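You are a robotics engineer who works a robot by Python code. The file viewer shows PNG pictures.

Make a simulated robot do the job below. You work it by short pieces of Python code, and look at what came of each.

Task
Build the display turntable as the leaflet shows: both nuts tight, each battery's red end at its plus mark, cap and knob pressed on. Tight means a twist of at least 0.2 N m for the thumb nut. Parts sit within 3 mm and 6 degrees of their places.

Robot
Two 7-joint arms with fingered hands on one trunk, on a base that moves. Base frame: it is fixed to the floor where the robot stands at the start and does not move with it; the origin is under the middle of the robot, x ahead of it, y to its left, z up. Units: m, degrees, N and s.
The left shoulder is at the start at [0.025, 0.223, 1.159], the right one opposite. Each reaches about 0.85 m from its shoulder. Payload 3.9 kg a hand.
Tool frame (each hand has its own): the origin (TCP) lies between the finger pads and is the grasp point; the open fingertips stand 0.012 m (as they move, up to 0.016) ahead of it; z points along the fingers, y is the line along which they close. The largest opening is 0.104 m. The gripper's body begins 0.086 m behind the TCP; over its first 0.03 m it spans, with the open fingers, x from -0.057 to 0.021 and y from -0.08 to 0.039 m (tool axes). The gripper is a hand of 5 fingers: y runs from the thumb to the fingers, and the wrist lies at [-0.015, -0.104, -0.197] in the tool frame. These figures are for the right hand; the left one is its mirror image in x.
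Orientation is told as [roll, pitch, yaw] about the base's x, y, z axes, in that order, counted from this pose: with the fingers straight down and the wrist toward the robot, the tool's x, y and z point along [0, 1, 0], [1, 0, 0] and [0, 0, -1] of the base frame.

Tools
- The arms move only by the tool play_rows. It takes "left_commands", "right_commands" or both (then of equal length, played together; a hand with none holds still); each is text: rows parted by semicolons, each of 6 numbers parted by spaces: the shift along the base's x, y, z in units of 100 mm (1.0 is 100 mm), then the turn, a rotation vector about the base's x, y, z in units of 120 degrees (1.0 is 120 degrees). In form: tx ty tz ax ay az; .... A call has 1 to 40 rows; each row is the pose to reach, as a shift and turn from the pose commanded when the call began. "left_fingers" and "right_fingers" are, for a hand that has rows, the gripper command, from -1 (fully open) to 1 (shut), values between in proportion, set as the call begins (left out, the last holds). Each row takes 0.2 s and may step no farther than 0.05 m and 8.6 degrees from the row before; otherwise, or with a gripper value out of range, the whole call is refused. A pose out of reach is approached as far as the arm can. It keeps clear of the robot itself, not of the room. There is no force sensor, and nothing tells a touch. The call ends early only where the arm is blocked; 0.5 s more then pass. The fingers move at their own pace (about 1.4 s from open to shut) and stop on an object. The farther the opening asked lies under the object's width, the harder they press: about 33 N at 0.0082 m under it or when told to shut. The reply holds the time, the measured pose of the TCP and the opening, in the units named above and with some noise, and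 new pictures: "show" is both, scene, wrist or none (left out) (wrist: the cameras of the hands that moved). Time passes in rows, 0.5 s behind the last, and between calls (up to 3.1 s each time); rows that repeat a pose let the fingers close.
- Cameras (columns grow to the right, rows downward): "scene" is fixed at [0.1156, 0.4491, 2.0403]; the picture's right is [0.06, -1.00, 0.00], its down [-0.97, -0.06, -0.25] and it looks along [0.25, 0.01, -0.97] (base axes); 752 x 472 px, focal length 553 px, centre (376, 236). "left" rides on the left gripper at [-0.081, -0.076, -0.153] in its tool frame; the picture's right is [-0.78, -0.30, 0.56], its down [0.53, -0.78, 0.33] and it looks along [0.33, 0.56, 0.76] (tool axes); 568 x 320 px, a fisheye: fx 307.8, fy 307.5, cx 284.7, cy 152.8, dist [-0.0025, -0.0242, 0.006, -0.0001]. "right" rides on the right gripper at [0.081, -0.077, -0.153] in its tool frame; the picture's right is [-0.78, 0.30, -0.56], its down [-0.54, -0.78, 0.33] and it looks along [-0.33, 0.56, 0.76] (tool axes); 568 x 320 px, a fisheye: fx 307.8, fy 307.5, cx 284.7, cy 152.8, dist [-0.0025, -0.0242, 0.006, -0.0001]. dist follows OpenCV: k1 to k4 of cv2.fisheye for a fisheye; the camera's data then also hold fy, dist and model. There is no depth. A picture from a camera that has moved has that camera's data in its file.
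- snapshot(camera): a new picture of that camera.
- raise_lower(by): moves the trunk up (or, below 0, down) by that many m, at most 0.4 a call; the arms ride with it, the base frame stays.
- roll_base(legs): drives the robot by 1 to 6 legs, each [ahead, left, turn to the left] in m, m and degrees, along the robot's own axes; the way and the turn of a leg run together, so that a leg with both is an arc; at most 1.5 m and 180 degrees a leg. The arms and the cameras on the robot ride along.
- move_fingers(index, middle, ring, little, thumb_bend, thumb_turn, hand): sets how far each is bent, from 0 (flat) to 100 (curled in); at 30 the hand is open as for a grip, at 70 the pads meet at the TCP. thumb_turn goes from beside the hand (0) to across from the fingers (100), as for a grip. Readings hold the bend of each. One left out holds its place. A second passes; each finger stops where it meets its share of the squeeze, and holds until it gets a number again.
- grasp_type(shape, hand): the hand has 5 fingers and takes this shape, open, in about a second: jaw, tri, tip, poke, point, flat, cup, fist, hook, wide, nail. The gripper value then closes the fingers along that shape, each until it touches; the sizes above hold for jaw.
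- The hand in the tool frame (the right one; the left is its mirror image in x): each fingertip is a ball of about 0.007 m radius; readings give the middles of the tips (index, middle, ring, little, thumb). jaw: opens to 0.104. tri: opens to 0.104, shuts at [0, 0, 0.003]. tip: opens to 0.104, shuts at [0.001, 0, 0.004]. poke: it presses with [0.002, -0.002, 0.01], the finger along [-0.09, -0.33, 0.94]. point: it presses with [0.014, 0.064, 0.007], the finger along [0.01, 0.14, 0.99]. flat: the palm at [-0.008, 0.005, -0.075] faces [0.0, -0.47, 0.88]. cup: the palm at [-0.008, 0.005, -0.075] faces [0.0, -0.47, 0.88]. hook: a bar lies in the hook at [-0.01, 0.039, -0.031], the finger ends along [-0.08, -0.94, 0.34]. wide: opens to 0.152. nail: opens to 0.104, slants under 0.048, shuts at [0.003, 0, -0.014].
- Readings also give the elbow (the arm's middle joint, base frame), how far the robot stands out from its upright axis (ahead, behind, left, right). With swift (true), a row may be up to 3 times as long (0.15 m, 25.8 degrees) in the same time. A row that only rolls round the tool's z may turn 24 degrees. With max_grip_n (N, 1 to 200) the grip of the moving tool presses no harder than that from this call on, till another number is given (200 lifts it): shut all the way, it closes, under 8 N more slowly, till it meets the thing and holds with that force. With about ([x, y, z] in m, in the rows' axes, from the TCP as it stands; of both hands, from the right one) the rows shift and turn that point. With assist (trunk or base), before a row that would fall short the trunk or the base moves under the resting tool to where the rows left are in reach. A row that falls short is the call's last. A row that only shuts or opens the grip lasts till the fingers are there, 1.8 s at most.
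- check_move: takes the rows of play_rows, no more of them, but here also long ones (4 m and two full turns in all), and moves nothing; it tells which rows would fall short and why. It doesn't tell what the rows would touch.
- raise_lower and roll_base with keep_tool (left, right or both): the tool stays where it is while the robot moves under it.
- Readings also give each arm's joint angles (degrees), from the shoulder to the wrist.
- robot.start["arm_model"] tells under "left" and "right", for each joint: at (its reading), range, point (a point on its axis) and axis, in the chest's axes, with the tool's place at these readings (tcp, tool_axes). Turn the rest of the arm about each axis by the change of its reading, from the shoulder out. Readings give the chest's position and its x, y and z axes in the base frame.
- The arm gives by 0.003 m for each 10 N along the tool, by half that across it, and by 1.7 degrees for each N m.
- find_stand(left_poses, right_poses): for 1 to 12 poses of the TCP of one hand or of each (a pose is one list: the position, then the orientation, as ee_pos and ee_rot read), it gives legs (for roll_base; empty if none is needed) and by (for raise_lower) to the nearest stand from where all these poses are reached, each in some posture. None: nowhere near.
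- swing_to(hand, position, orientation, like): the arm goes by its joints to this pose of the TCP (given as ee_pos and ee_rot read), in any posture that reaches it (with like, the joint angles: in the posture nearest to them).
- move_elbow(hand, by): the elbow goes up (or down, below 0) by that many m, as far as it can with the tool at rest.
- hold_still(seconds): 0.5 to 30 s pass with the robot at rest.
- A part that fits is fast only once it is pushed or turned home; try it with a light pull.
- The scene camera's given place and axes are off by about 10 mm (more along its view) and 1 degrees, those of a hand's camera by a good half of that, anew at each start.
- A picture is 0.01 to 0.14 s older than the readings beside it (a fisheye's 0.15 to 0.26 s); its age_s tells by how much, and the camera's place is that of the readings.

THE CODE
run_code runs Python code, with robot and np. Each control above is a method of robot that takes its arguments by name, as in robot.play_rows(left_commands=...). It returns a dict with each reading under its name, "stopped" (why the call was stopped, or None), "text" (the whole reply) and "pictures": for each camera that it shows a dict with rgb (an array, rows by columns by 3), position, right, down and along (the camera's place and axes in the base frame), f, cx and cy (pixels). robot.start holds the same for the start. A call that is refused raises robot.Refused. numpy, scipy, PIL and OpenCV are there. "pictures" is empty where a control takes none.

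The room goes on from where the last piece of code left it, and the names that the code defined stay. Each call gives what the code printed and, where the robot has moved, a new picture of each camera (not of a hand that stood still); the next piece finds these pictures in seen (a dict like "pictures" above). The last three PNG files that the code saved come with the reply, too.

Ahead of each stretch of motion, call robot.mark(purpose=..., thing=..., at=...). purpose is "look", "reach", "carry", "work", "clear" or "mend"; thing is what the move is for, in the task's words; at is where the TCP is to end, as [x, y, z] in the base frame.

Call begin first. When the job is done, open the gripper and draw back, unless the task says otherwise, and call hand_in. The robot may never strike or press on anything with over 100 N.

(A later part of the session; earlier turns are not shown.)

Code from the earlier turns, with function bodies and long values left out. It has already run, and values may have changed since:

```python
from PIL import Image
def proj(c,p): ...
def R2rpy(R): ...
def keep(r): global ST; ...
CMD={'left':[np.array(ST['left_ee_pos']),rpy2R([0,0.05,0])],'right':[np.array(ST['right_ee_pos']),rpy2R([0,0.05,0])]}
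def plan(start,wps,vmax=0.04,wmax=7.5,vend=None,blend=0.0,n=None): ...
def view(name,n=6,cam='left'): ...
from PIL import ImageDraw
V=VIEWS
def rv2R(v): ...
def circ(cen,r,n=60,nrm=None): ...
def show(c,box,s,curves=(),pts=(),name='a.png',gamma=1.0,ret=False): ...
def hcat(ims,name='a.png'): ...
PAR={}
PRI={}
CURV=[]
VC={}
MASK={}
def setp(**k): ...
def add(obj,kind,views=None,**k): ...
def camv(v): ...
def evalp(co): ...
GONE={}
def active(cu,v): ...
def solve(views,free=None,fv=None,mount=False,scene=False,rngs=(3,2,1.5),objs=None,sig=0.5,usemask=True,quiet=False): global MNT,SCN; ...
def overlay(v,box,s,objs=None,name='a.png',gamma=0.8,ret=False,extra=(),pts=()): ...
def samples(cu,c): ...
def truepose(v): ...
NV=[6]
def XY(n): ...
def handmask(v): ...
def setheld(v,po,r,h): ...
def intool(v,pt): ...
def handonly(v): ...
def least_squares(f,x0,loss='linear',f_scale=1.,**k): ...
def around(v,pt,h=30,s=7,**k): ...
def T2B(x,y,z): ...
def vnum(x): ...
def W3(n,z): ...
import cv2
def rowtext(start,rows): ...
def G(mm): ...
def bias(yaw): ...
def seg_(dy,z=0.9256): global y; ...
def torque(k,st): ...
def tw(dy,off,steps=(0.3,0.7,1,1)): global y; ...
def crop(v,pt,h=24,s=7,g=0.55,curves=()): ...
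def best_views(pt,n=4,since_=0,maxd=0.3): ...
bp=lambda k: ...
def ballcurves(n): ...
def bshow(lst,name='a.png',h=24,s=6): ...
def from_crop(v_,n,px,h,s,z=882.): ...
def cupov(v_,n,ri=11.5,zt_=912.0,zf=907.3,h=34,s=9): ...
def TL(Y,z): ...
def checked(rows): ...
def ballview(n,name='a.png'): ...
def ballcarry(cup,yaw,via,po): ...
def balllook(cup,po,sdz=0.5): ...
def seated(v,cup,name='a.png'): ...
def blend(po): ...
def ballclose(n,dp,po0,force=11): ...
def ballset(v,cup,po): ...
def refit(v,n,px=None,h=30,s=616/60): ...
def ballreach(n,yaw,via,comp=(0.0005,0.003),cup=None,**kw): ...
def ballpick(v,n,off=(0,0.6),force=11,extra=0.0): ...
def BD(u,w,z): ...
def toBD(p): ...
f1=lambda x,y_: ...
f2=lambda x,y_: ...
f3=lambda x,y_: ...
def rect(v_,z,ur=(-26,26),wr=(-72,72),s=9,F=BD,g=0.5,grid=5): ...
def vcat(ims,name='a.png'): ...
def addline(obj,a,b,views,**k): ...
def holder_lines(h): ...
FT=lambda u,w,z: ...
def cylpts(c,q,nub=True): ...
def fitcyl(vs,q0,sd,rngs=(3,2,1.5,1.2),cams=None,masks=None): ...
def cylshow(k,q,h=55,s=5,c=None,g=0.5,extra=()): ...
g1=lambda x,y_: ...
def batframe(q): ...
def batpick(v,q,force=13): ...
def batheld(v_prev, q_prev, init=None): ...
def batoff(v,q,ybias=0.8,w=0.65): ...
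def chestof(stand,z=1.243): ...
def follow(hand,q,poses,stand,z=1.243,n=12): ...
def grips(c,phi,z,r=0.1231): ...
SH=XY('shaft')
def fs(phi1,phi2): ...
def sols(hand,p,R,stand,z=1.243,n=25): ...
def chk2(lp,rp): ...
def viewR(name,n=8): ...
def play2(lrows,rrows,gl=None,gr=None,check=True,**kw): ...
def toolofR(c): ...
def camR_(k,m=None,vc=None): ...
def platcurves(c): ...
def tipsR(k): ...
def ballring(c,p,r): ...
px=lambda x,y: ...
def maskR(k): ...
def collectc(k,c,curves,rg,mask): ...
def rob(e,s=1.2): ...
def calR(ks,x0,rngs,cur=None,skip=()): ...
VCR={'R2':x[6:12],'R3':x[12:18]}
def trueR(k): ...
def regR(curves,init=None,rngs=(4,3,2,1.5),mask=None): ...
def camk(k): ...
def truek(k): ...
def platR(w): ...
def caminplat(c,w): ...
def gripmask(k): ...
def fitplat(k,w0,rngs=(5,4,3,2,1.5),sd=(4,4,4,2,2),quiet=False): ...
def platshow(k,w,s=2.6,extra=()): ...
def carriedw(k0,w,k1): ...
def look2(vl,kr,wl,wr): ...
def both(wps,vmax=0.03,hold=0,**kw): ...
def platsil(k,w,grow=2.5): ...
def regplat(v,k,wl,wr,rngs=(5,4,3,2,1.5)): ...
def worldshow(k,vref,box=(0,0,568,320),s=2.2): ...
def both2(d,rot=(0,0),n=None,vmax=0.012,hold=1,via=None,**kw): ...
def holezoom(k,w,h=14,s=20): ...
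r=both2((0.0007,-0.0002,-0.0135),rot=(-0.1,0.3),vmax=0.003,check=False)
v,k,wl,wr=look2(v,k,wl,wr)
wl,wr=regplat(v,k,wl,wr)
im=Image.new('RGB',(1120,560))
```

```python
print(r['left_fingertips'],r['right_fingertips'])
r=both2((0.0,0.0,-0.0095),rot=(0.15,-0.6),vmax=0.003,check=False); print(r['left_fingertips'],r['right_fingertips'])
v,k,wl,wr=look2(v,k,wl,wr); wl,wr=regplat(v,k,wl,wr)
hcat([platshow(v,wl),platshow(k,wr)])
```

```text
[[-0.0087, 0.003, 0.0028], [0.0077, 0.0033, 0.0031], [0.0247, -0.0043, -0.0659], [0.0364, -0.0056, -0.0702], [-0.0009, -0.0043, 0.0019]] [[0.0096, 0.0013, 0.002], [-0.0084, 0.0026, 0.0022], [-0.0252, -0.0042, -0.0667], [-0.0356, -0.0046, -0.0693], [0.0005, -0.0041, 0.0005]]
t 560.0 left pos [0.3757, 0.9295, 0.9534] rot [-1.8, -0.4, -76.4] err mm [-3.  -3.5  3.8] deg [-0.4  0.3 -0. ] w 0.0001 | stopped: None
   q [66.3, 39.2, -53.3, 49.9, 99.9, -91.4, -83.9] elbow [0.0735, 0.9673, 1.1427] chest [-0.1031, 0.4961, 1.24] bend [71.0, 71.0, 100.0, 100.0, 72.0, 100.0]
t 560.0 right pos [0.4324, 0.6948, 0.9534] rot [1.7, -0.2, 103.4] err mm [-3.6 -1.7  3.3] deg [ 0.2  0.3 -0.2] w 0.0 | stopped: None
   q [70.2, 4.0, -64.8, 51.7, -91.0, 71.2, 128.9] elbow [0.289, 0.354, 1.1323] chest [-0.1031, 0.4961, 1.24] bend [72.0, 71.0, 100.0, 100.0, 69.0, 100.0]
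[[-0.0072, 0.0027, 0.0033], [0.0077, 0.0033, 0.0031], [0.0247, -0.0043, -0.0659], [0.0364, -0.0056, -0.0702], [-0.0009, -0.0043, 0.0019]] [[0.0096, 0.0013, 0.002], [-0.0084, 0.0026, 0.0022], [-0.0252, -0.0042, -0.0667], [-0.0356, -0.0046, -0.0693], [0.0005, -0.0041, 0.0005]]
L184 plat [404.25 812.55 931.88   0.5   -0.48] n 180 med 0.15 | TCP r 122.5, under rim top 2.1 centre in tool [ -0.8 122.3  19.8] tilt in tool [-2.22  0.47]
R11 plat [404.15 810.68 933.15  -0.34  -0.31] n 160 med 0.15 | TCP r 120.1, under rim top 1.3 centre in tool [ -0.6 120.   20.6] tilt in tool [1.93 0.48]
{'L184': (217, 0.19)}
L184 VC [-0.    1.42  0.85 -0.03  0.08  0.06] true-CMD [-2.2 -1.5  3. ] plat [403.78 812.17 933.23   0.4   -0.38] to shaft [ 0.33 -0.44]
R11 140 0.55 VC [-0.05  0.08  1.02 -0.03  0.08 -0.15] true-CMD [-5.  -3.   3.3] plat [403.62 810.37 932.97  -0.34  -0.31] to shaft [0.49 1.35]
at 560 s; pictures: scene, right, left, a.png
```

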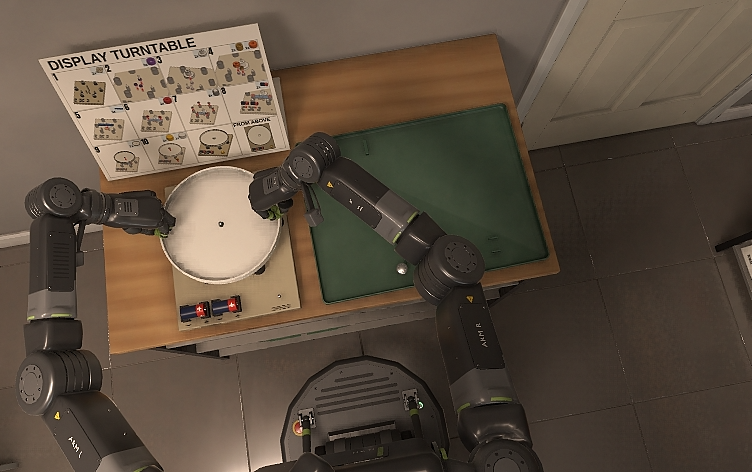

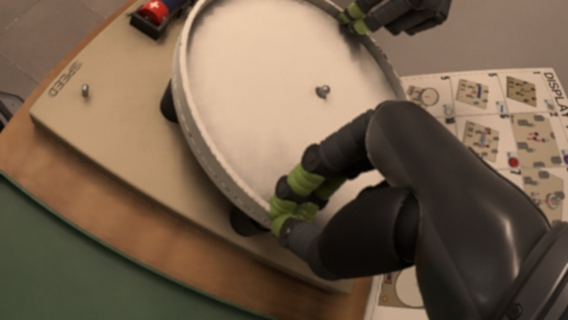

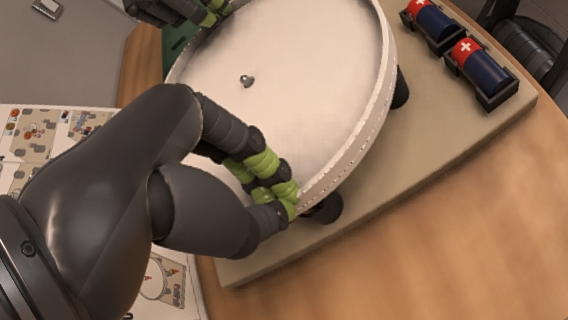

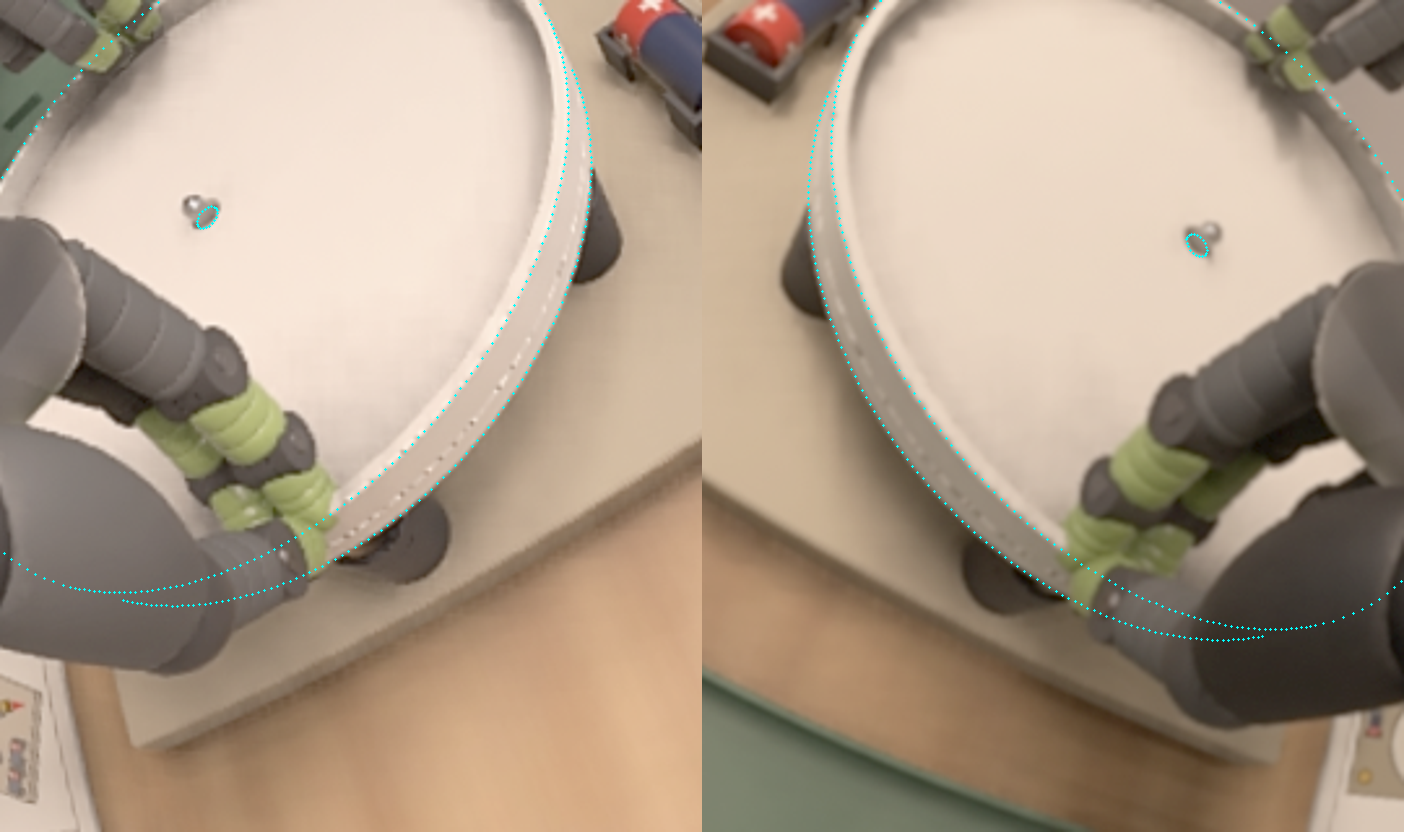

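```python
robot.mark(purpose="clear",thing="platter",at=[float(CMD['left'][0][0]),float(CMD['left'][0][1]),1.0])
pl=CMD['left'][0]+[0,0,0.0035]; pr=CMD['right'][0]+[0,0,0.0035]
r=play2([(pl,CMD['left'][1])]*3,[(pr,CMD['right'][1])]*3,G(36),G(36),check=False); print(r['left_fingertips'],r['right_fingertips'])
v,k,wl,wr=look2(v,k,wl,wr); wl,wr=regplat(v,k,wl,wr)
hcat([platshow(v,wl),platshow(k,wr)])
```

```text
t 561.1 left pos [0.3773, 0.9297, 0.9535] rot [-1.9, -0.1, -76.6] err mm [-1.4 -3.3  0.4] deg [-0.1  0.4 -0.2] w 0.0224 | stopped: None
   q [66.5, 39.1, -53.4, 49.8, 99.8, -91.7, -83.8] elbow [0.0763, 0.9656, 1.1461] chest [-0.1029, 0.4971, 1.2389] bend [60.0, 59.0, 98.0, 100.0, 62.0, 100.0]
t 561.1 right pos [0.4326, 0.6936, 0.9547] rot [1.5, -0.1, 103.3] err mm [-3.4 -2.9  1.1] deg [ 0.1  0.1 -0.3] w 0.0248 | stopped: None
   q [70.4, 4.1, -65.0, 52.3, -91.3, 71.2, 129.3] elbow [0.2883, 0.3554, 1.1353] chest [-0.1029, 0.4971, 1.2389] bend [60.0, 60.0, 99.0, 99.0, 58.0, 100.0]
[[-0.0073, 0.02, 0.0041], [0.0078, 0.0212, 0.0041], [0.0253, -0.007, -0.0599], [0.0362, -0.0072, -0.0672], [-0.0005, -0.0213, 0.0037]] [[0.0097, 0.0193, 0.0031], [-0.0089, 0.0207, 0.003], [-0.0256, -0.0054, -0.0612], [-0.0359, -0.0081, -0.0652], [0.001, -0.0224, 0.0027]]
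L185 plat [404.3  812.56 934.     0.1   -0.13] n 178 med 0.11 | TCP r 122.6, under rim top 0.7 centre in tool [ -1.1 122.5  20.8] tilt in tool [-2.15  0.27]
R12 plat [403.46 810.09 933.4   -0.41  -0.33] n 167 med 0.16 | TCP r 120.0, under rim top 0.4 centre in tool [ -0.4 119.9  21. ] tilt in tool [1.61 0.27]
{'L185': (224, 0.17)}
L185 VC [-0.1   0.9  -0.04  0.05 -0.01 -0.04] true-CMD [-1.5 -1.4  0.2] plat [404.01 812.02 933.     0.18  -0.21] to shaft [ 0.11 -0.29]
R12 139 0.52 VC [ 0.38  0.08  1.14 -0.03  0.07 -0.17] true-CMD [-4.6 -3.   1.4] plat [403.94 810.11 933.53  -0.41  -0.34] to shaft [0.18 1.62]
at 561 s; pictures: scene, right, left, a.png
```

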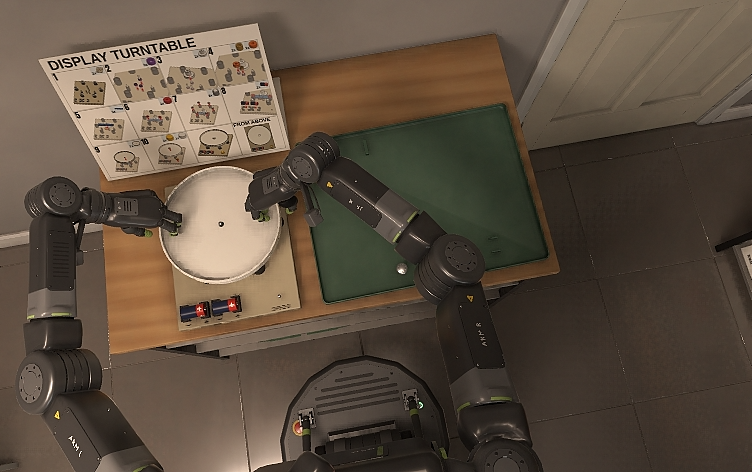

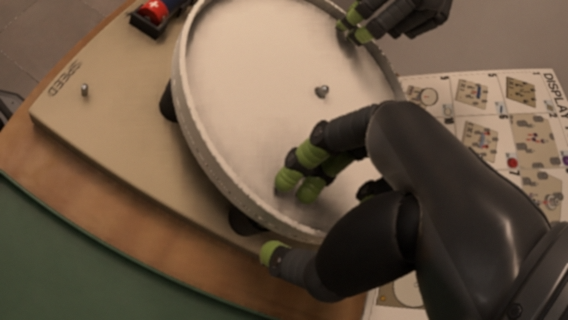

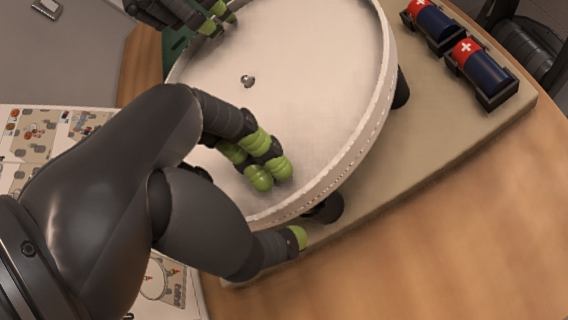

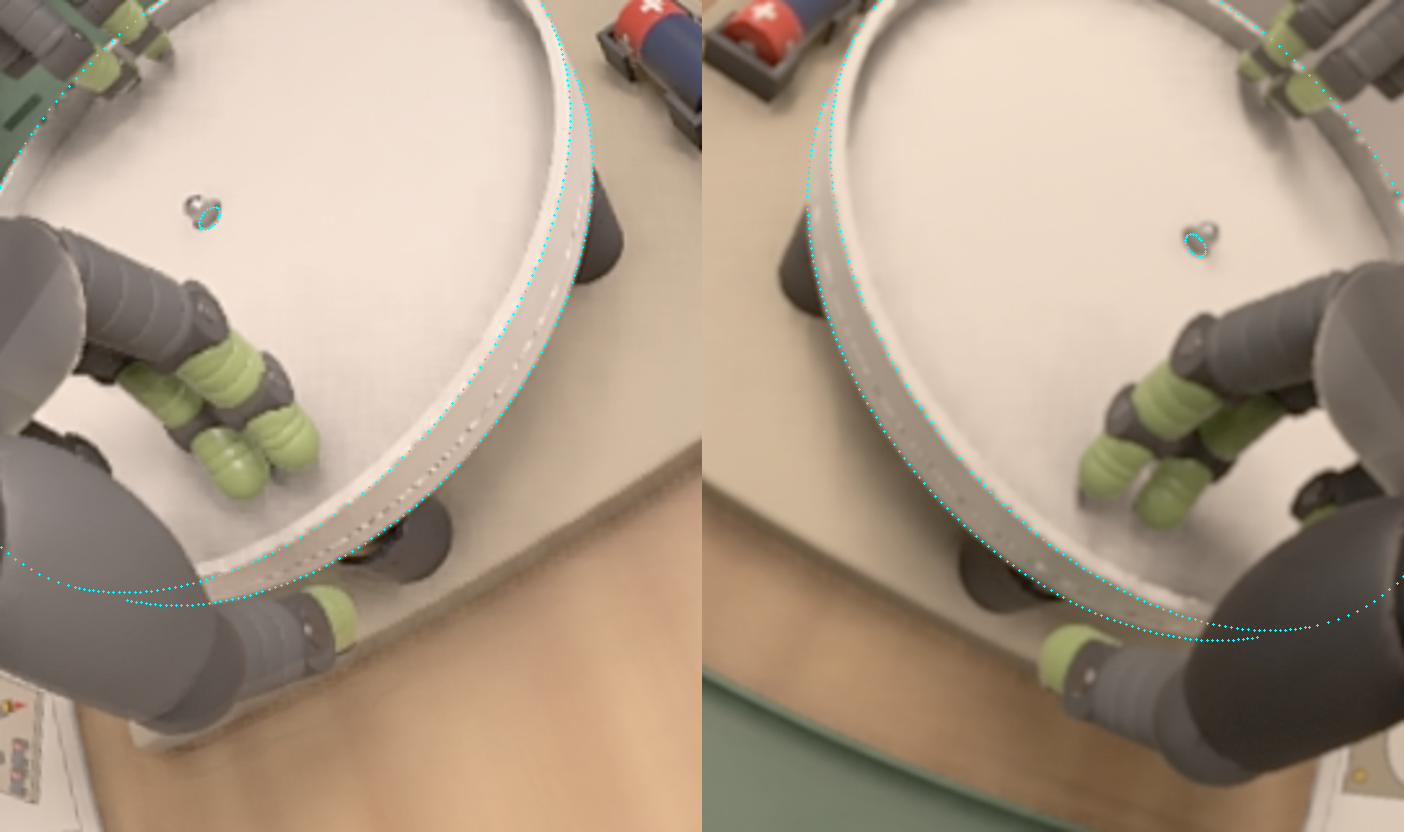

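```python
ims=[]
for kk,n in (('L166','cupFL'),('L166','cupL'),('L174','cupFR'),('L174','cupBL'),('L181','cupFL'),('L167','cupL')):
    c=camv(kk); u=proj(c,W3(n,926)); pts=[(W3(n,z),col) for z,col in ((931,(255,0,0)),(933,(0,255,255)))]
    ims.append(show(c,(u[0]-20,u[1]-20,u[0]+20,u[1]+20),11,[],pts,gamma=0.7,ret=True))
im=Image.new('RGB',(1320,880))
for i,a in enumerate(ims): im.paste(a,(440*(i%3),440*(i//3)))
im.save('a.png')
```

```text
at 561 s; pictures: a.png
```

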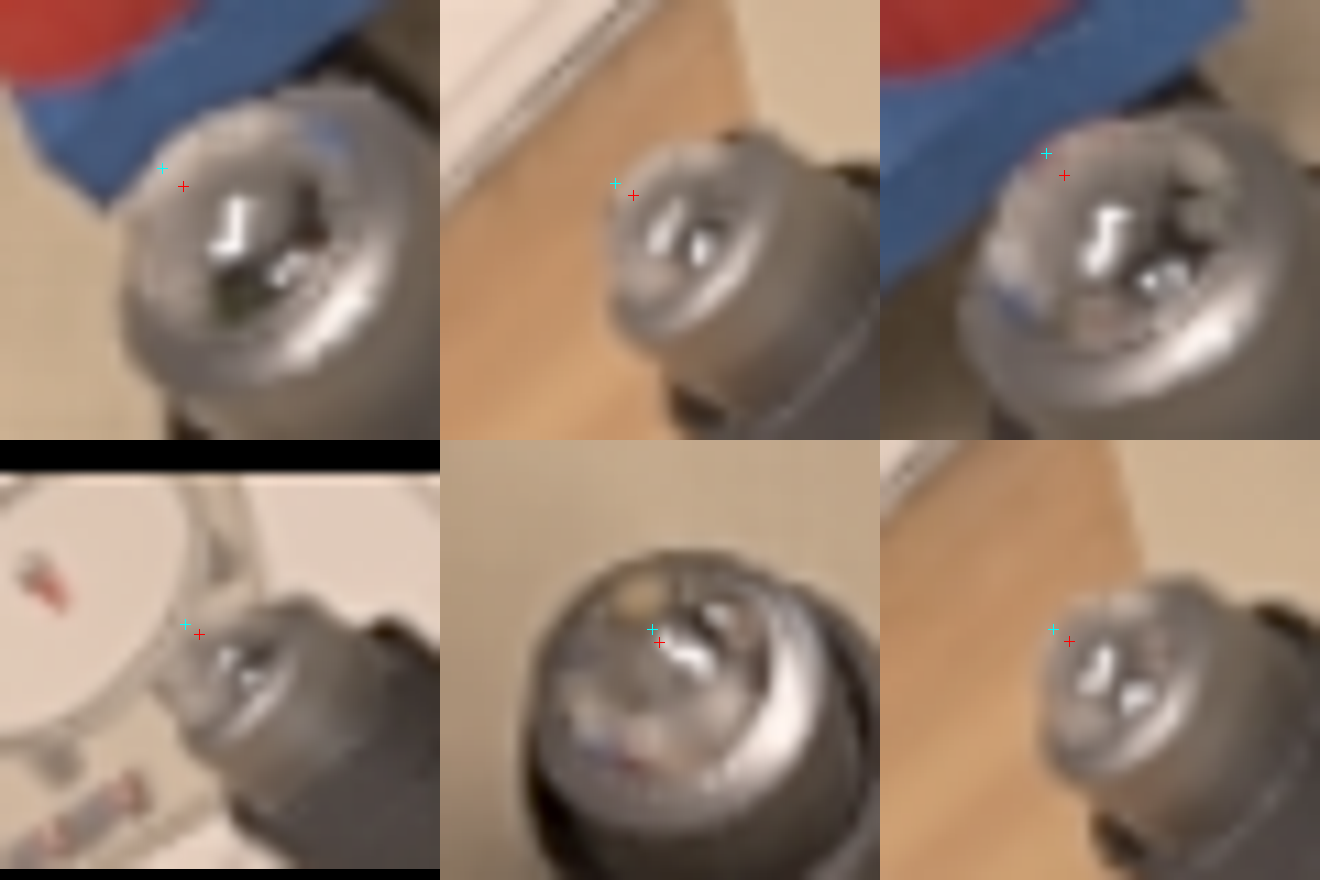

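```python
print({k_:round(PAR[k_],2) for k_ in PAR if k_.startswith(('bu_','cup_','nut','zt','zb','hb','hub','wh')) and not k_.endswith(('_x','_y'))})
print([k_[:-2] for k_ in PAR if k_.endswith('_x')]); print({k_:list(V)[min(i,len(V)-1)] for k_,i in GONE.items()})
for n in ('cupFL','cupL','cupBL','cupBR','cupR','cupFR'):
    b=best_views(W3(n,928),since_=140,maxd=0.42); b=[x for x in b if vnum(x[1])<181]; print(n,sorted(b,key=lambda t:-t[2])[:6])
```

```text
{'zt': np.float64(863.91), 'zb': np.float64(881.81), 'cup_r': np.float64(14.64), 'cup_ri': 12.5, 'cup_z': np.float64(913.31), 'nut_r': np.float64(12.55), 'nut_ri': np.float64(3.34), 'nut_z': np.float64(875.12), 'wh_r': np.float64(27.74), 'wh_z': np.float64(876.44), 'hub_r': np.float64(13.33), 'hub_ri': np.float64(5.23), 'hub_z': np.float64(904.73), 'hb_z': 928.71, 'whr': 27.8, 'hubr': 13.4, 'bu_r': np.float64(10.9), 'bu_z': np.float64(881.18), 'cup_fz': 907.0}
['baseBL', 'baseBR', 'baseFR', 'brass', 'cupBL', 'cupBR', 'cupFL', 'cupFR', 'cupL', 'cupR', 'h1', 'h2', 'h3', 'h4', 'knob', 'knobpin', 'leafBR', 'nutL', 'nutR', 'orange', 'pinL', 'pinR', 'platter', 'shaft', 'sp1', 'sp2', 'sp3', 'wheel', 'postL', 'postR', 'baseFL', 'bc1', 'bc2', 'bc3', 'bc4', 'sp4', 'barg', 'B0', 'B1', 'B2', 'B3', 'ballL', 'ball5', 'ball4', 'ball3', 'ball2', 'ball1']
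{'sp3': 'L6', 'sp4': 'L11', 'sp2': 'L15', 'sp1': 'L20', 'wheel': 'L26', 'brass': 'L33', 'orange': 'L38', 'barg': 'L43', 'bar': 'L43', 'nutL': 'L66', 'nutR': 'L90', 'ballL': 'L124', 'ball5': 'L130', 'ball4': 'L136', 'ball3': 'L142', 'ball2': 'L148', 'ball1': 'L154', 'batL': 'L161', 'batR': 'L171', 'platter': 'L179'}
cupFL [(0.199, 'L166', 51), (0.207, 'L165', 49), (0.205, 'L164', 48), (0.217, 'L167', 46)]
cupL [(0.29, 'L166', 64), (0.293, 'L164', 62), (0.296, 'L165', 62), (0.302, 'L167', 60)]
cupBL [(0.378, 'L172', 69), (0.386, 'L175', 67)]
cupBR [(0.179, 'L151', 38), (0.191, 'L149', 35)]
cupR [(0.181, 'L157', 41), (0.189, 'L155', 39), (0.142, 'L150', 4), (0.141, 'L151', 3), (0.156, 'L149', 2)]
cupFR [(0.195, 'L174', 50), (0.202, 'L173', 48), (0.201, 'L172', 47), (0.213, 'L175', 44)]
at 561 s; pictures: none, as the robot has not moved
```

```python
cands=[]
for n in ('ballL','ball5','ball4','ball3','ball2','ball1'):
    last=list(V)[GONE[n]-1]
    for d,kk,a in best_views(W3(n,884),since_=1,maxd=0.33):
        if vnum(kk)<vnum(last)-3: cands.append((round(d/np.sin(np.radians(max(a,5)))**3,3),n,kk,d,a))
cands.sort(); sel=[]; 
for c_ in cands:
    if all(not(c_[1]==s_[1] and abs(vnum(c_[2])-vnum(s_[2]))<3) for s_ in sel): sel.append(c_)
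print(sel[:8])
im=Image.new('RGB',(1440,720))
for i,(_,n,kk,d,a) in enumerate(sel[:8]):
    c=camv(kk); u=proj(c,W3(n,878)); cs_=[(circ(W3(n,881.2),0.0109,30),(255,255,0)),(circ(W3(n,863.9),0.0109,30),(255,255,0))]
    im.paste(show(c,(u[0]-24,u[1]-24,u[0]+24,u[1]+24),7.5,cs_,[(W3(n,887.9),(255,0,0)),(W3(n,890.9),(0,255,255))],gamma=0.55,ret=True),(360*(i%4),360*(i//4)))
im.save('a.png')
```

```text
[(np.float64(0.427), 'ball2', 'L135', 0.286, 61), (np.float64(0.445), 'ball1', 'L142', 0.315, 63), (np.float64(0.532), 'ball5', 'L26', 0.239, 50), (np.float64(0.601), 'ballL', 'L117', 0.318, 54), (np.float64(0.624), 'ballL', 'L114', 0.293, 51), (np.float64(0.865), 'ballL', 'L49', 0.306, 45), (np.float64(0.907), 'ballL', 'L110', 0.241, 40), (np.float64(1.035), 'ballL', 'L11', 0.275, 40)]
at 561 s; pictures: a.png
```

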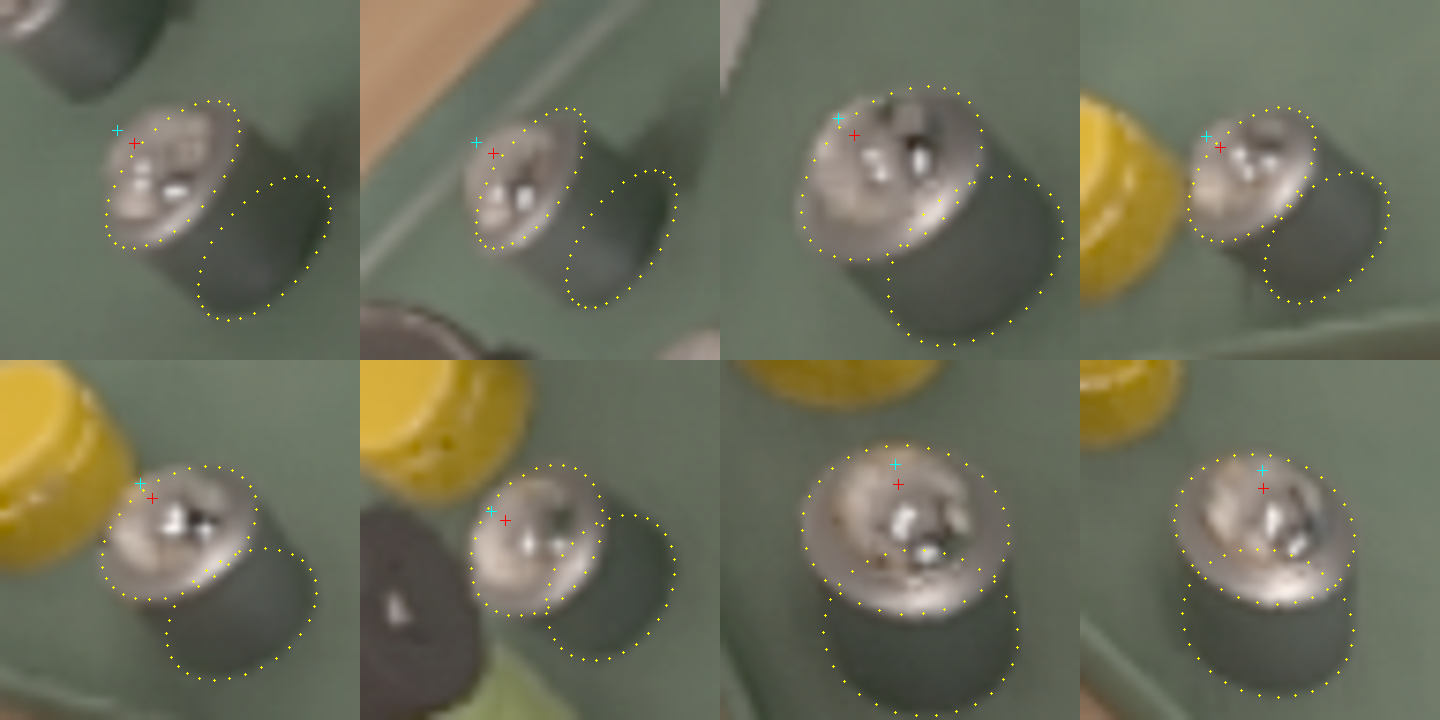

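```python
bp_=best_views(W3('knobpin',886),since_=60,maxd=0.3); print(bp_[:14],len(bp_))
capx=np.array([0.344,0.428,0.872]); bc_=best_views(capx,since_=1,maxd=0.33); print(bc_[:12])
bk_=best_views(W3('knob',873),since_=1,maxd=0.3); print(bk_[:10])
def tiles(ims,ncol,name='a.png'):
    w,h=ims[0].size; im=Image.new('RGB',(w*ncol,h*((len(ims)+ncol-1)//ncol)))
    for i,a in enumerate(ims): im.paste(a,(w*(i%ncol),h*(i//ncol)))
    im.save(name)
def zoomat(kk,pt,h,s,cs_=(),pts=(),g=0.6):
    c=camk(kk); u=proj(c,pt); a=show(c,(int(u[0])-h,int(u[1])-h,int(u[0])+h,int(u[1])+h),s,cs_,pts,gamma=g,ret=True); ImageDraw.Draw(a).text((3,3),kk,fill=(255,255,255)); return a
pv=[x[1] for x in bp_[:4]]+['L174','L175','L166','L172']
tiles([zoomat(kk,W3('knobpin',886),18,9.5,pts=[W3('knobpin',881.8),W3('knobpin',890)]) for kk in pv],4)
tiles([zoomat(x[1],capx,30,5.7,pts=[capx]) for x in bc_[:8]],4,'b.png')
tiles([zoomat(x[1],W3('knob',873),34,5) for x in bk_[:8]],4,'c.png')
```

```text
[(0.184, 'L114', 4), (0.184, 'L115', 5), (0.186, 'L116', 9), (0.189, 'L174', 27), (0.19, 'L119', 15), (0.191, 'L117', 15), (0.191, 'L118', 15), (0.191, 'L144', 15), (0.191, 'L145', 15), (0.197, 'L173', 27), (0.199, 'L172', 25), (0.2, 'L120', 23), (0.201, 'L143', 14), (0.204, 'L102', 25)] 35
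[(0.185, 'L66', 36), (0.202, 'L65', 32), (0.212, 'L163', 21), (0.214, 'L50', 29), (0.219, 'L26', 41), (0.237, 'L25', 37), (0.246, 'L44', 44), (0.281, 'L49', 36), (0.282, 'L48', 36), (0.329, 'L180', 37)]
[(0.188, 'L20', 47), (0.189, 'L57', 36), (0.192, 'L56', 35), (0.2, 'L19', 45), (0.211, 'L58', 32), (0.219, 'L55', 32), (0.245, 'L151', 37), (0.246, 'L150', 37), (0.255, 'L149', 34), (0.255, 'L15', 60)]
at 561 s; pictures: a.png, b.png, c.png
```

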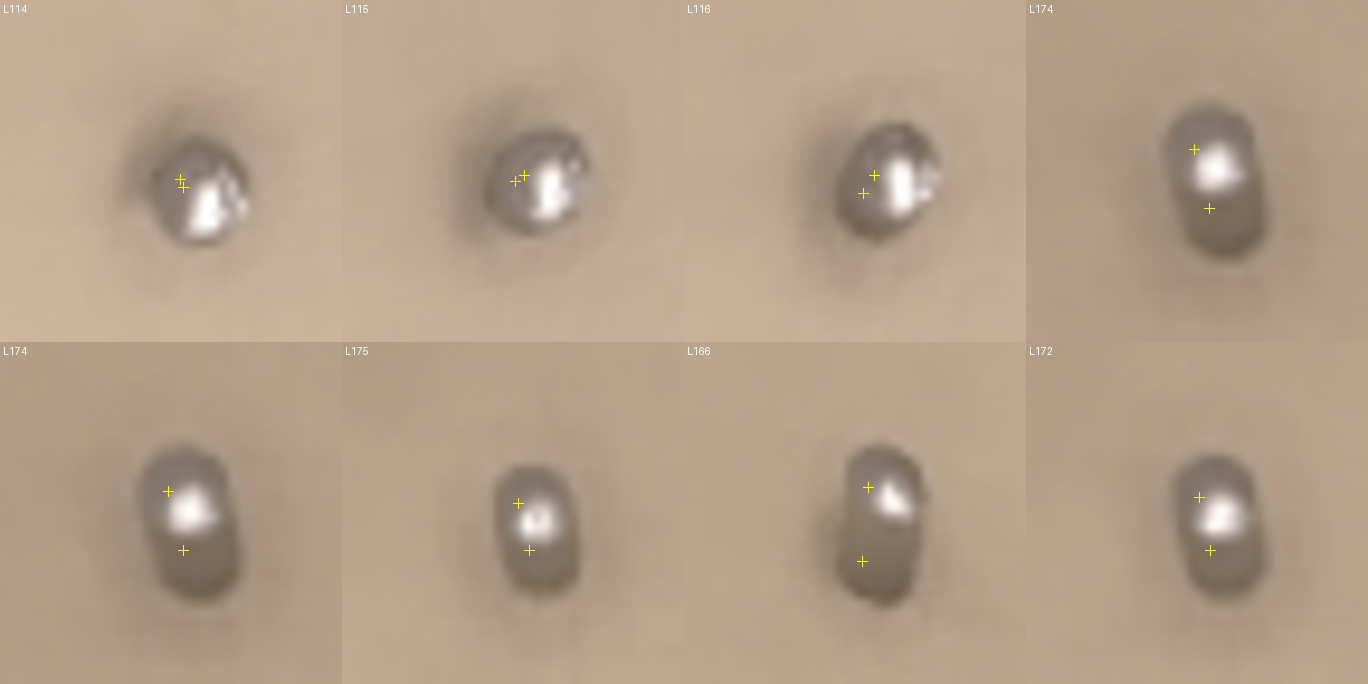

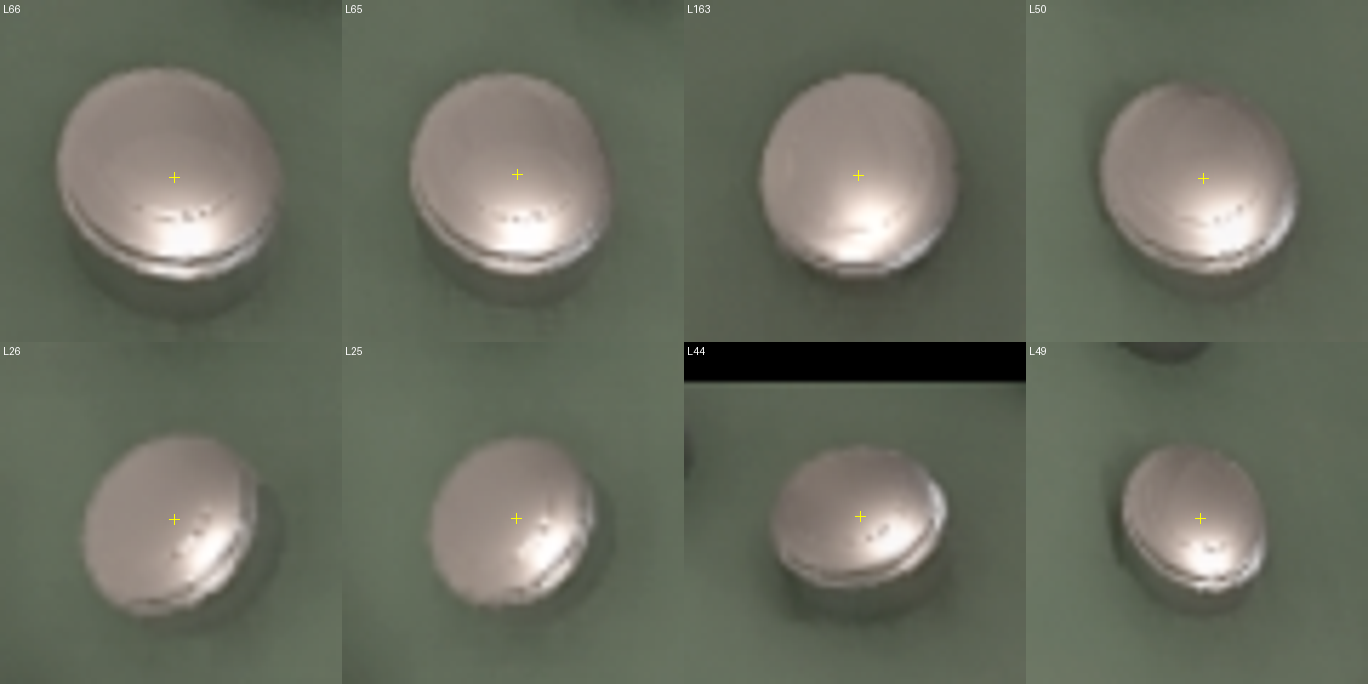

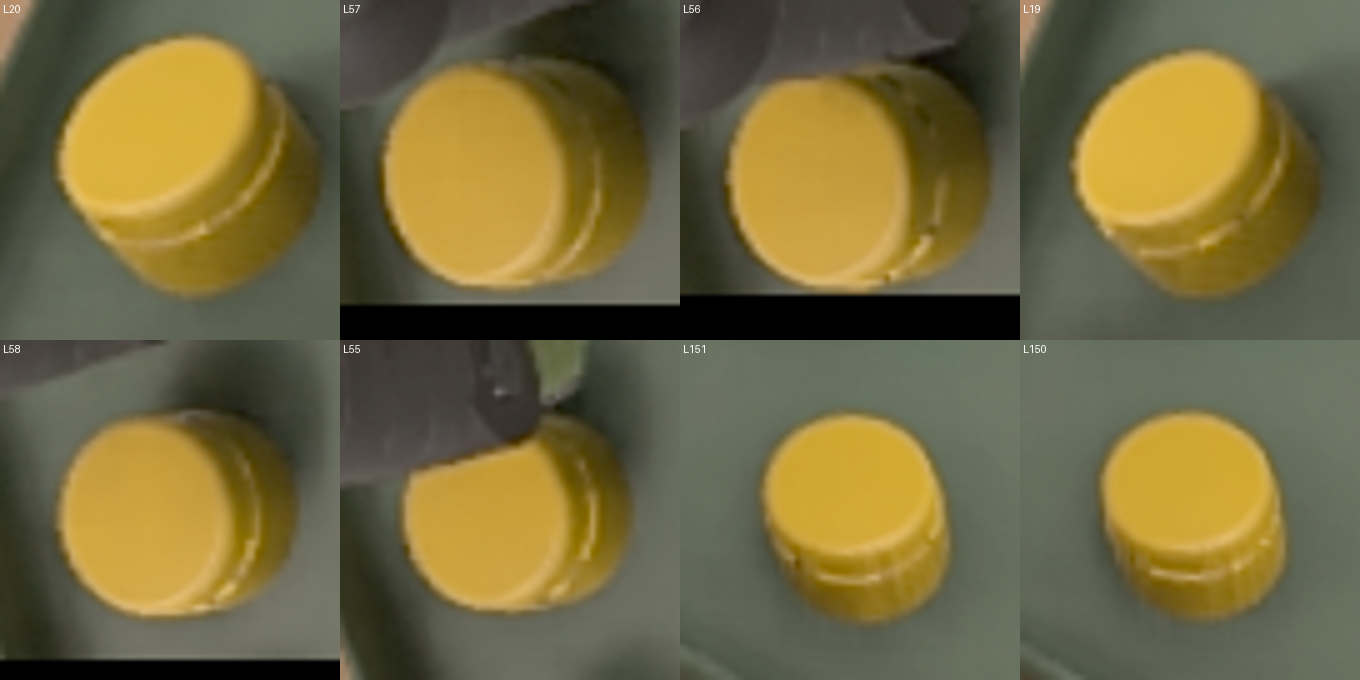

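```python
pvs=['L114','L115','L116','L174','L173','L172','L175','L166','L165','L164','L167','L144','L145','L120','L102']
c=camv('L114'); 
a=from_crop if False else None
# start from two hand-picked centres
def pxc(kk,pt,h,s,x,y): u=proj(camk(kk),pt); return np.array([int(u[0])-h+x/s-.5,int(u[1])-h+y/s-.5])
obs=[('L114',pxc('L114',W3('knobpin',886),18,9.5,201,186)),('L174',pxc('L174',W3('knobpin',886),18,9.5,1208-1026,148)),('L166',pxc('L166',W3('knobpin',886),18,9.5,885-684,483-342))]
s=least_squares(lambda P:np.concatenate([proj(camv(kk),P/1000)-u for kk,u in obs]),[268,684,890]); print(s.x,s.fun.round(1))
setp(knobpin_x=s.x[0],knobpin_y=s.x[1],kp_z=s.x[2],kp_r=3.0)
for n_ in ('knobpin_x','knobpin_y','kp_z','kp_r'): PRI.pop(n_,None)
CURV[:]=[cu for cu in CURV if cu['obj']!='knobpin']
add('knobpin','dome',x='knobpin_x',y='knobpin_y',z='kp_z',r='kp_r',thr=2.0)
add('knobpin','sides',x='knobpin_x',y='knobpin_y',z0='zb',z1='kp_z',r='kp_r',thr=2.0)
add('knobpin','circle',x='knobpin_x',y='knobpin_y',z='zb',r='kp_r',part='near',thr=2.0)
sd=solve(pvs,free=['knobpin_x','knobpin_y','kp_z','kp_r'],fv=[],objs=['knobpin'],rngs=(2.5,2,1.5),quiet=True)
print({n_:(round(PAR[n_],2),round(sd[n_],2)) for n_ in sd})
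def curvesof(kk,obj):
    c=camk(kk); return [evalp(s_[0]) for s_ in (samples(cu,c) for cu in CURV if cu['obj']==obj) if s_]
tiles([zoomat(kk,W3('knobpin',886),18,9.5,curvesof(kk,'knobpin')) for kk in ['L114','L144','L174','L166','L102','L120','L181','R12']],4)
# cap
setp(cap_x=344.5,cap_y=428,cap_z=873.5,cap_r=12.5)
CURV[:]=[cu for cu in CURV if cu['obj']!='cap']
add('cap','circle',x='cap_x',y='cap_y',z='cap_z',r='cap_r',part='near',w=1)
add('cap','circle',x='cap_x',y='cap_y',z='cap_z',r='cap_r',part='far',w=1)
cvs=['L66','L65','L163','L50','L26','L25','L44','L49','L180']
sd=solve(cvs,free=['cap_x','cap_y','cap_z','cap_r'],fv=[],objs=['cap'],rngs=(4,3,2,1.5),quiet=True); print({n_:(round(PAR[n_],2),round(sd[n_],2)) for n_ in sd})
tiles([zoomat(kk,capx,30,5.7,curvesof(kk,'cap')+[(circ(W3('cap',863.9),PAR['cap_r']/1000,40),(255,255,0))],[W3('cap',878)],g=0.5) for kk in ['L66','L65','L163','L50','L26','L44','L160','L158']],4,'b.png')
```

```text
[268.0861 683.8567 890.8588] [ 0.   0.1  0.1 -0.1 -0.1  0. ]
{'knobpin_x': (np.float64(267.81), np.float64(0.04)), 'knobpin_y': (np.float64(683.98), np.float64(0.03)), 'kp_r': (np.float64(2.99), np.float64(0.03)), 'kp_z': (np.float64(890.46), np.float64(0.15))}
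{'cap_r': (np.float64(12.32), np.float64(0.02)), 'cap_x': (np.float64(344.45), np.float64(0.05)), 'cap_y': (np.float64(428.19), np.float64(0.05)), 'cap_z': (np.float64(872.38), np.float64(0.09))}
at 561 s; pictures: a.png, b.png
```

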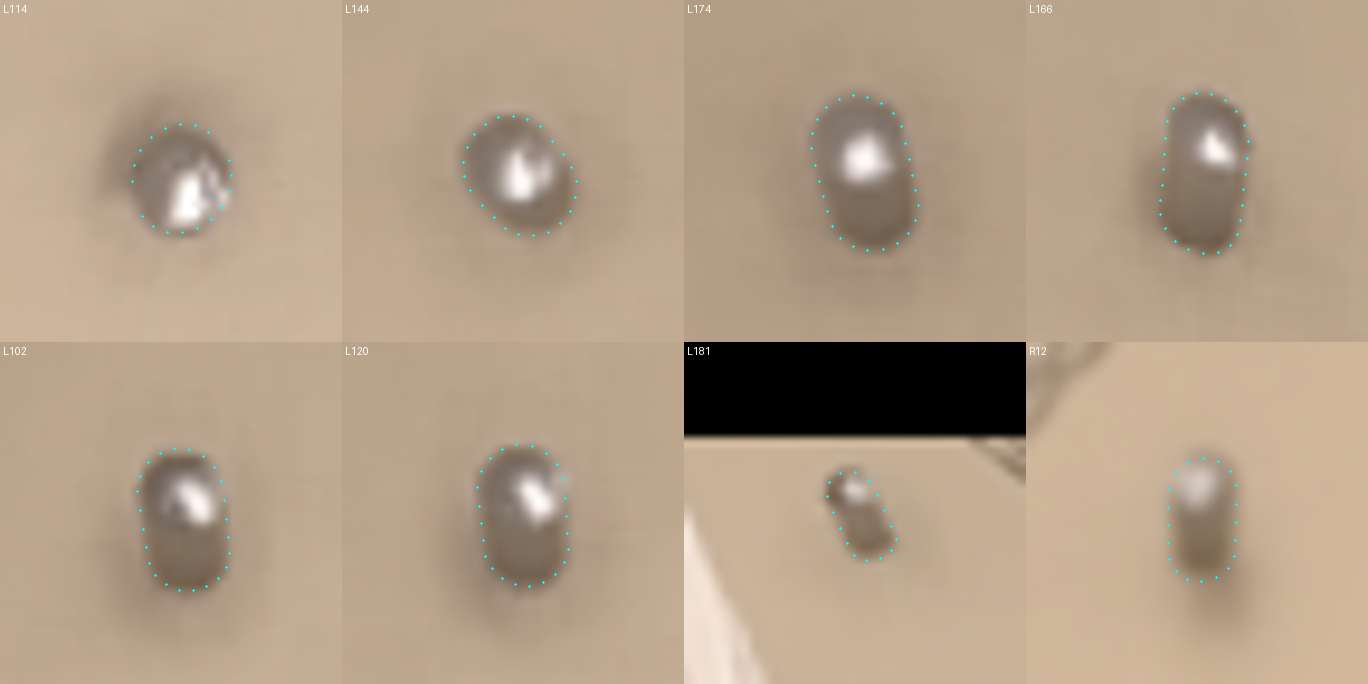

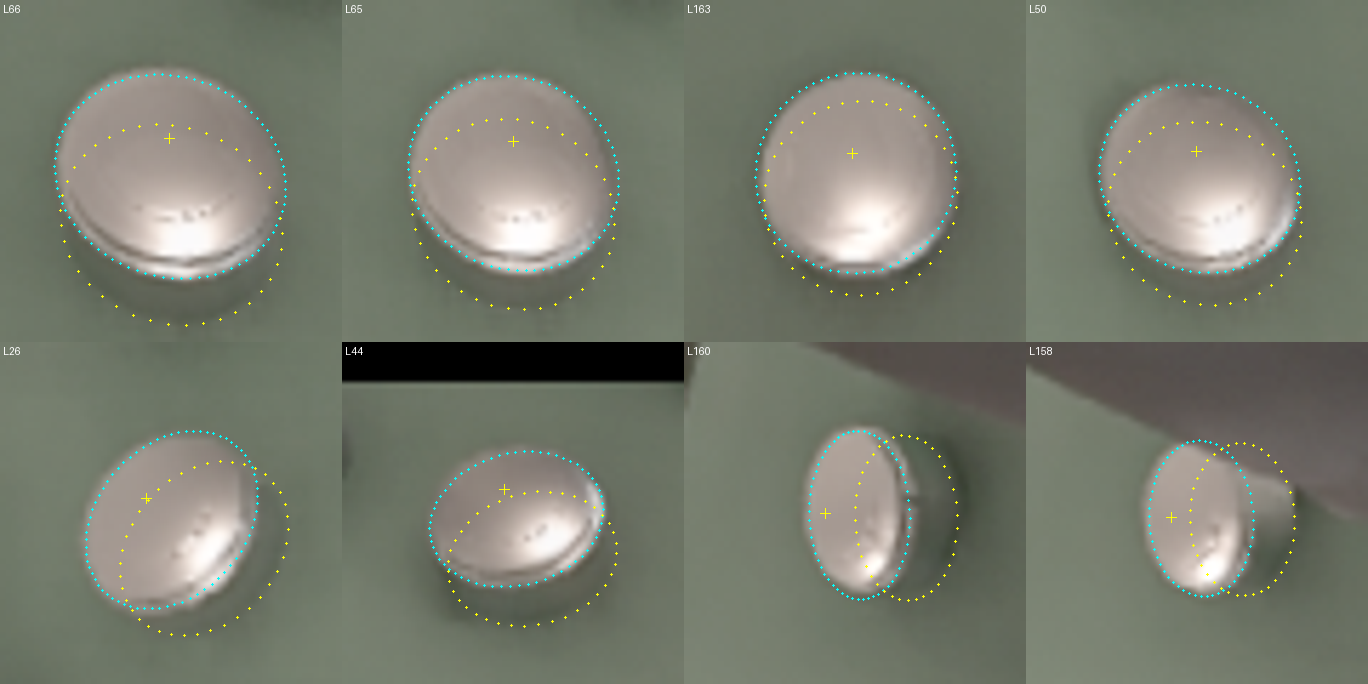

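```python
# the seated platter as a landmark for later pictures
setp(ps_z=953.85,ps_z0=933.0)
CURV[:]=[cu for cu in CURV if cu['obj']!='pseat']
vs_=['L%d'%i for i in range(186,600)]
add('pseat','circle',views=vs_,x='shaft_x',y='shaft_y',z='ps_z',r='pl_r',part='far',w=0.5)
add('pseat','circle',views=vs_,x='shaft_x',y='shaft_y',z='ps_z0',r='pl_r',part='near',w=0.5)
add('pseat','circle',views=vs_,x='shaft_x',y='shaft_y',z='ps_z',r='pl_r',part='near',w=0.3,sr=0.5)
print(sorted({cu['obj'] for cu in CURV if active(cu,'L185')}))
KN=XY('knob')
robot.mark(purpose="reach",thing="knob",at=[float(KN[0]),float(KN[1]),0.878])
p0=CMD['left'][0]; hov=np.array([KN[0]+0.003,KN[1]+0.003,0.908])
lr=plan(CMD['left'],[(p0+[0,0,0.04],-76,0.02),((0.45,0.80,1.0),-40),(hov+[-0.005,0.0,0.075],2),(hov+[0,0,0.02],6,0.03),(hov,6,0.012)],vmax=0.04); lr+=[lr[-1]]
p0r=CMD['right'][0]; parkR=T2B(400,0,1120)
rr=plan(CMD['right'],[(p0r+[0,0,0.04],103,0.02),(T2B(520,400,1050),100),(parkR,85)],vmax=0.048)
print(len(lr),len(rr)); n=max(len(lr),len(rr)); lr=lr+[lr[-1]]*(n-len(lr)); rr=rr+[rr[-1]]*(n-len(rr))
print([round(float(np.linalg.norm(a[0]-b[0])),2) for a,b in zip(lr,rr)])
print(robot.check_move(left_commands=rowtext(CMD['left'],lr),right_commands=rowtext(CMD['right'],rr))['text'].split('\n')[0])
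st1=tuple(ST['robot x, y, heading'])
for o in follow('left',ST['left_joint angles'],[lr[6],lr[10],lr[-1]],st1,z=1.239): print('  L',o)
for o in follow('right',ST['right_joint angles'],[rr[6],rr[10],rr[-1]],st1,z=1.239): print('  R',o)
```

```text
['base', 'bridge', 'cap', 'cupBL', 'cupBR', 'cupFL', 'cupFR', 'cupL', 'cupR', 'hL', 'hR', 'knob', 'knobpin', 'shaft', 'wheel2']
19 17
[0.24, 0.24, 0.25, 0.26, 0.27, 0.29, 0.31, 0.33, 0.36, 0.38, 0.4, 0.42, 0.45, 0.49, 0.54, 0.58, 0.6, 0.6, 0.6]
every row is in reach
  L (array([ 68.,  39., -59.,  73.,  88., -68., -33.]), np.float64(0.0), np.float64(0.0), array([0.08, 0.96, 1.15]))
  L (array([ 72.,  24., -68.,  74.,  59., -63.,  17.]), np.float64(0.0), np.float64(0.0), array([0.14, 0.9 , 1.15]))
  L (array([ 68.,   3., -74.,  53.,  38., -60.,  47.]), np.float64(0.0), np.float64(0.0), array([0.18, 0.79, 1.12]))
  R (array([ 85.,  40., -82.,  89., -70.,  66., 138.]), np.float64(0.0), np.float64(0.0), array([0.29, 0.16, 1.22]))
  R (array([ 92.,  68., -86.,  99., -60.,  72., 128.]), np.float64(0.0), np.float64(0.0), array([0.19, 0.03, 1.25]))
  R (array([ 91.,  86., -76.,  79., -56.,  95., 107.]), np.float64(0.0), np.float64(0.0), array([ 0.1 , -0.02,  1.24]))
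at 561 s; pictures: scene
```

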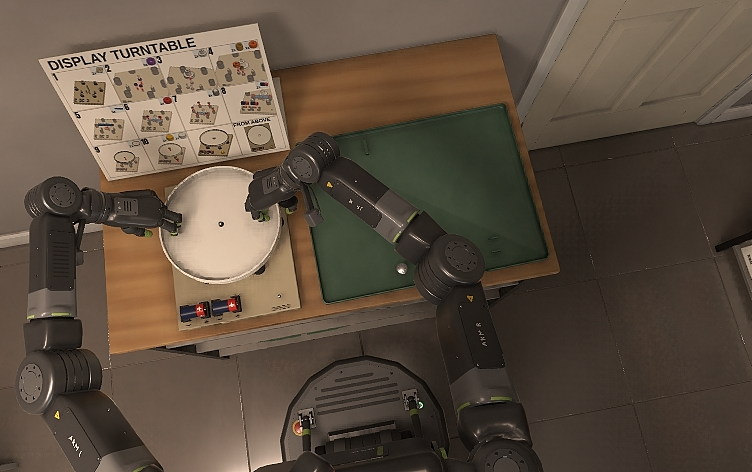

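```python
GONE['bridge']=len(V); GONE['wheel2']=len(V)
WSEAT=np.array([SH[0]*1000,SH[1]*1000,933.0,0,0])
def reg2(init=None,held=None,rngs=(5,4,3,2,1.5),objs=None):
    v='L%d'%NV[0]; NV[0]+=1; view(v,8); VC[v]=np.zeros(6) if init is None else np.array(init,float)
    if held is not None: setheld(v,*held)
    c=camv(v); P=np.r_[circ([SH[0],SH[1],0.933],0.1253,180),circ([SH[0],SH[1],0.954],0.1253,180)]; P=P[(P-c['position'])@c['along']>0.02]
    m=np.zeros((320,568),np.uint8)
    if len(P)>3:
        cv2.fillConvexPoly(m,cv2.convexHull(np.clip(proj(c,P),-2000,2000).astype(np.int32)),1); m=cv2.erode(m,np.ones((11,11),np.uint8))
        u=proj(c,W3('shaft',946)); cv2.circle(m,(int(u[0]),int(u[1])),14,0,-1)
    MASK[v]=handmask(v)|handonly(v)|m
    solve([v],free=[],rngs=rngs,objs=objs)
    p,R=truepose(v); print(v,'VC',VC[v].round(2),'true',(p*1000).round(1),R2rpy(R).round(2),'true-CMD',((p-CMD['left'][0])*1000).round(1))
    return v
setp(hb_z=939.5)
r=play2(lr,rr,G(42),None,check=False)
v=reg2(); print('knob in tool',intool(v,W3('knob','zt')).round(2))
hcat([overlay(v,(0,0,568,320),1.7,ret=True,gamma=0.7),around(v,W3('knob',873),34,544/68,objs=['knob'],gamma=0.55)])
```

```text
t 566.1 left pos [0.5466, 0.6328, 0.9085] rot [-0.4, 0.1, 5.8] err mm [-3.4 -2.7  0.5] deg [-0.4  0.1 -0.2] w 0.0403 | stopped: None
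   q [67.1, 3.5, -70.7, 54.3, 35.9, -61.8, 45.7] elbow [0.1759, 0.7919, 1.1164] chest [-0.1026, 0.4916, 1.2402] bend [53.0, 54.0, 95.0, 96.0, 55.0, 100.0]
t 566.1 right pos [0.3878, 0.0908, 1.1208] rot [-0.1, -0.1, 84.6] err mm [-1.1 -3.   0.8] deg [ 0.1 -0.1 -0.4] w 0.0368 | stopped: None
   q [59.8, 85.9, -41.8, 79.7, -59.0, 97.0, 108.8] elbow [0.0998, -0.0209, 1.2343] chest [-0.1026, 0.4916, 1.2402] bend [56.0, 56.0, 95.0, 96.0, 56.0, 100.0]
{'L186': (168, 0.3)}
L186 VC [ 0.36  2.1  -1.57 -0.03 -0.   -0.32] true [546.2 633.  906.4] [-0.43  0.3   5.31] true-CMD [-3.8 -2.6 -1.6]
knob in tool [-0.17  1.   42.47]
at 566 s; pictures: scene, right, left, a.png
```

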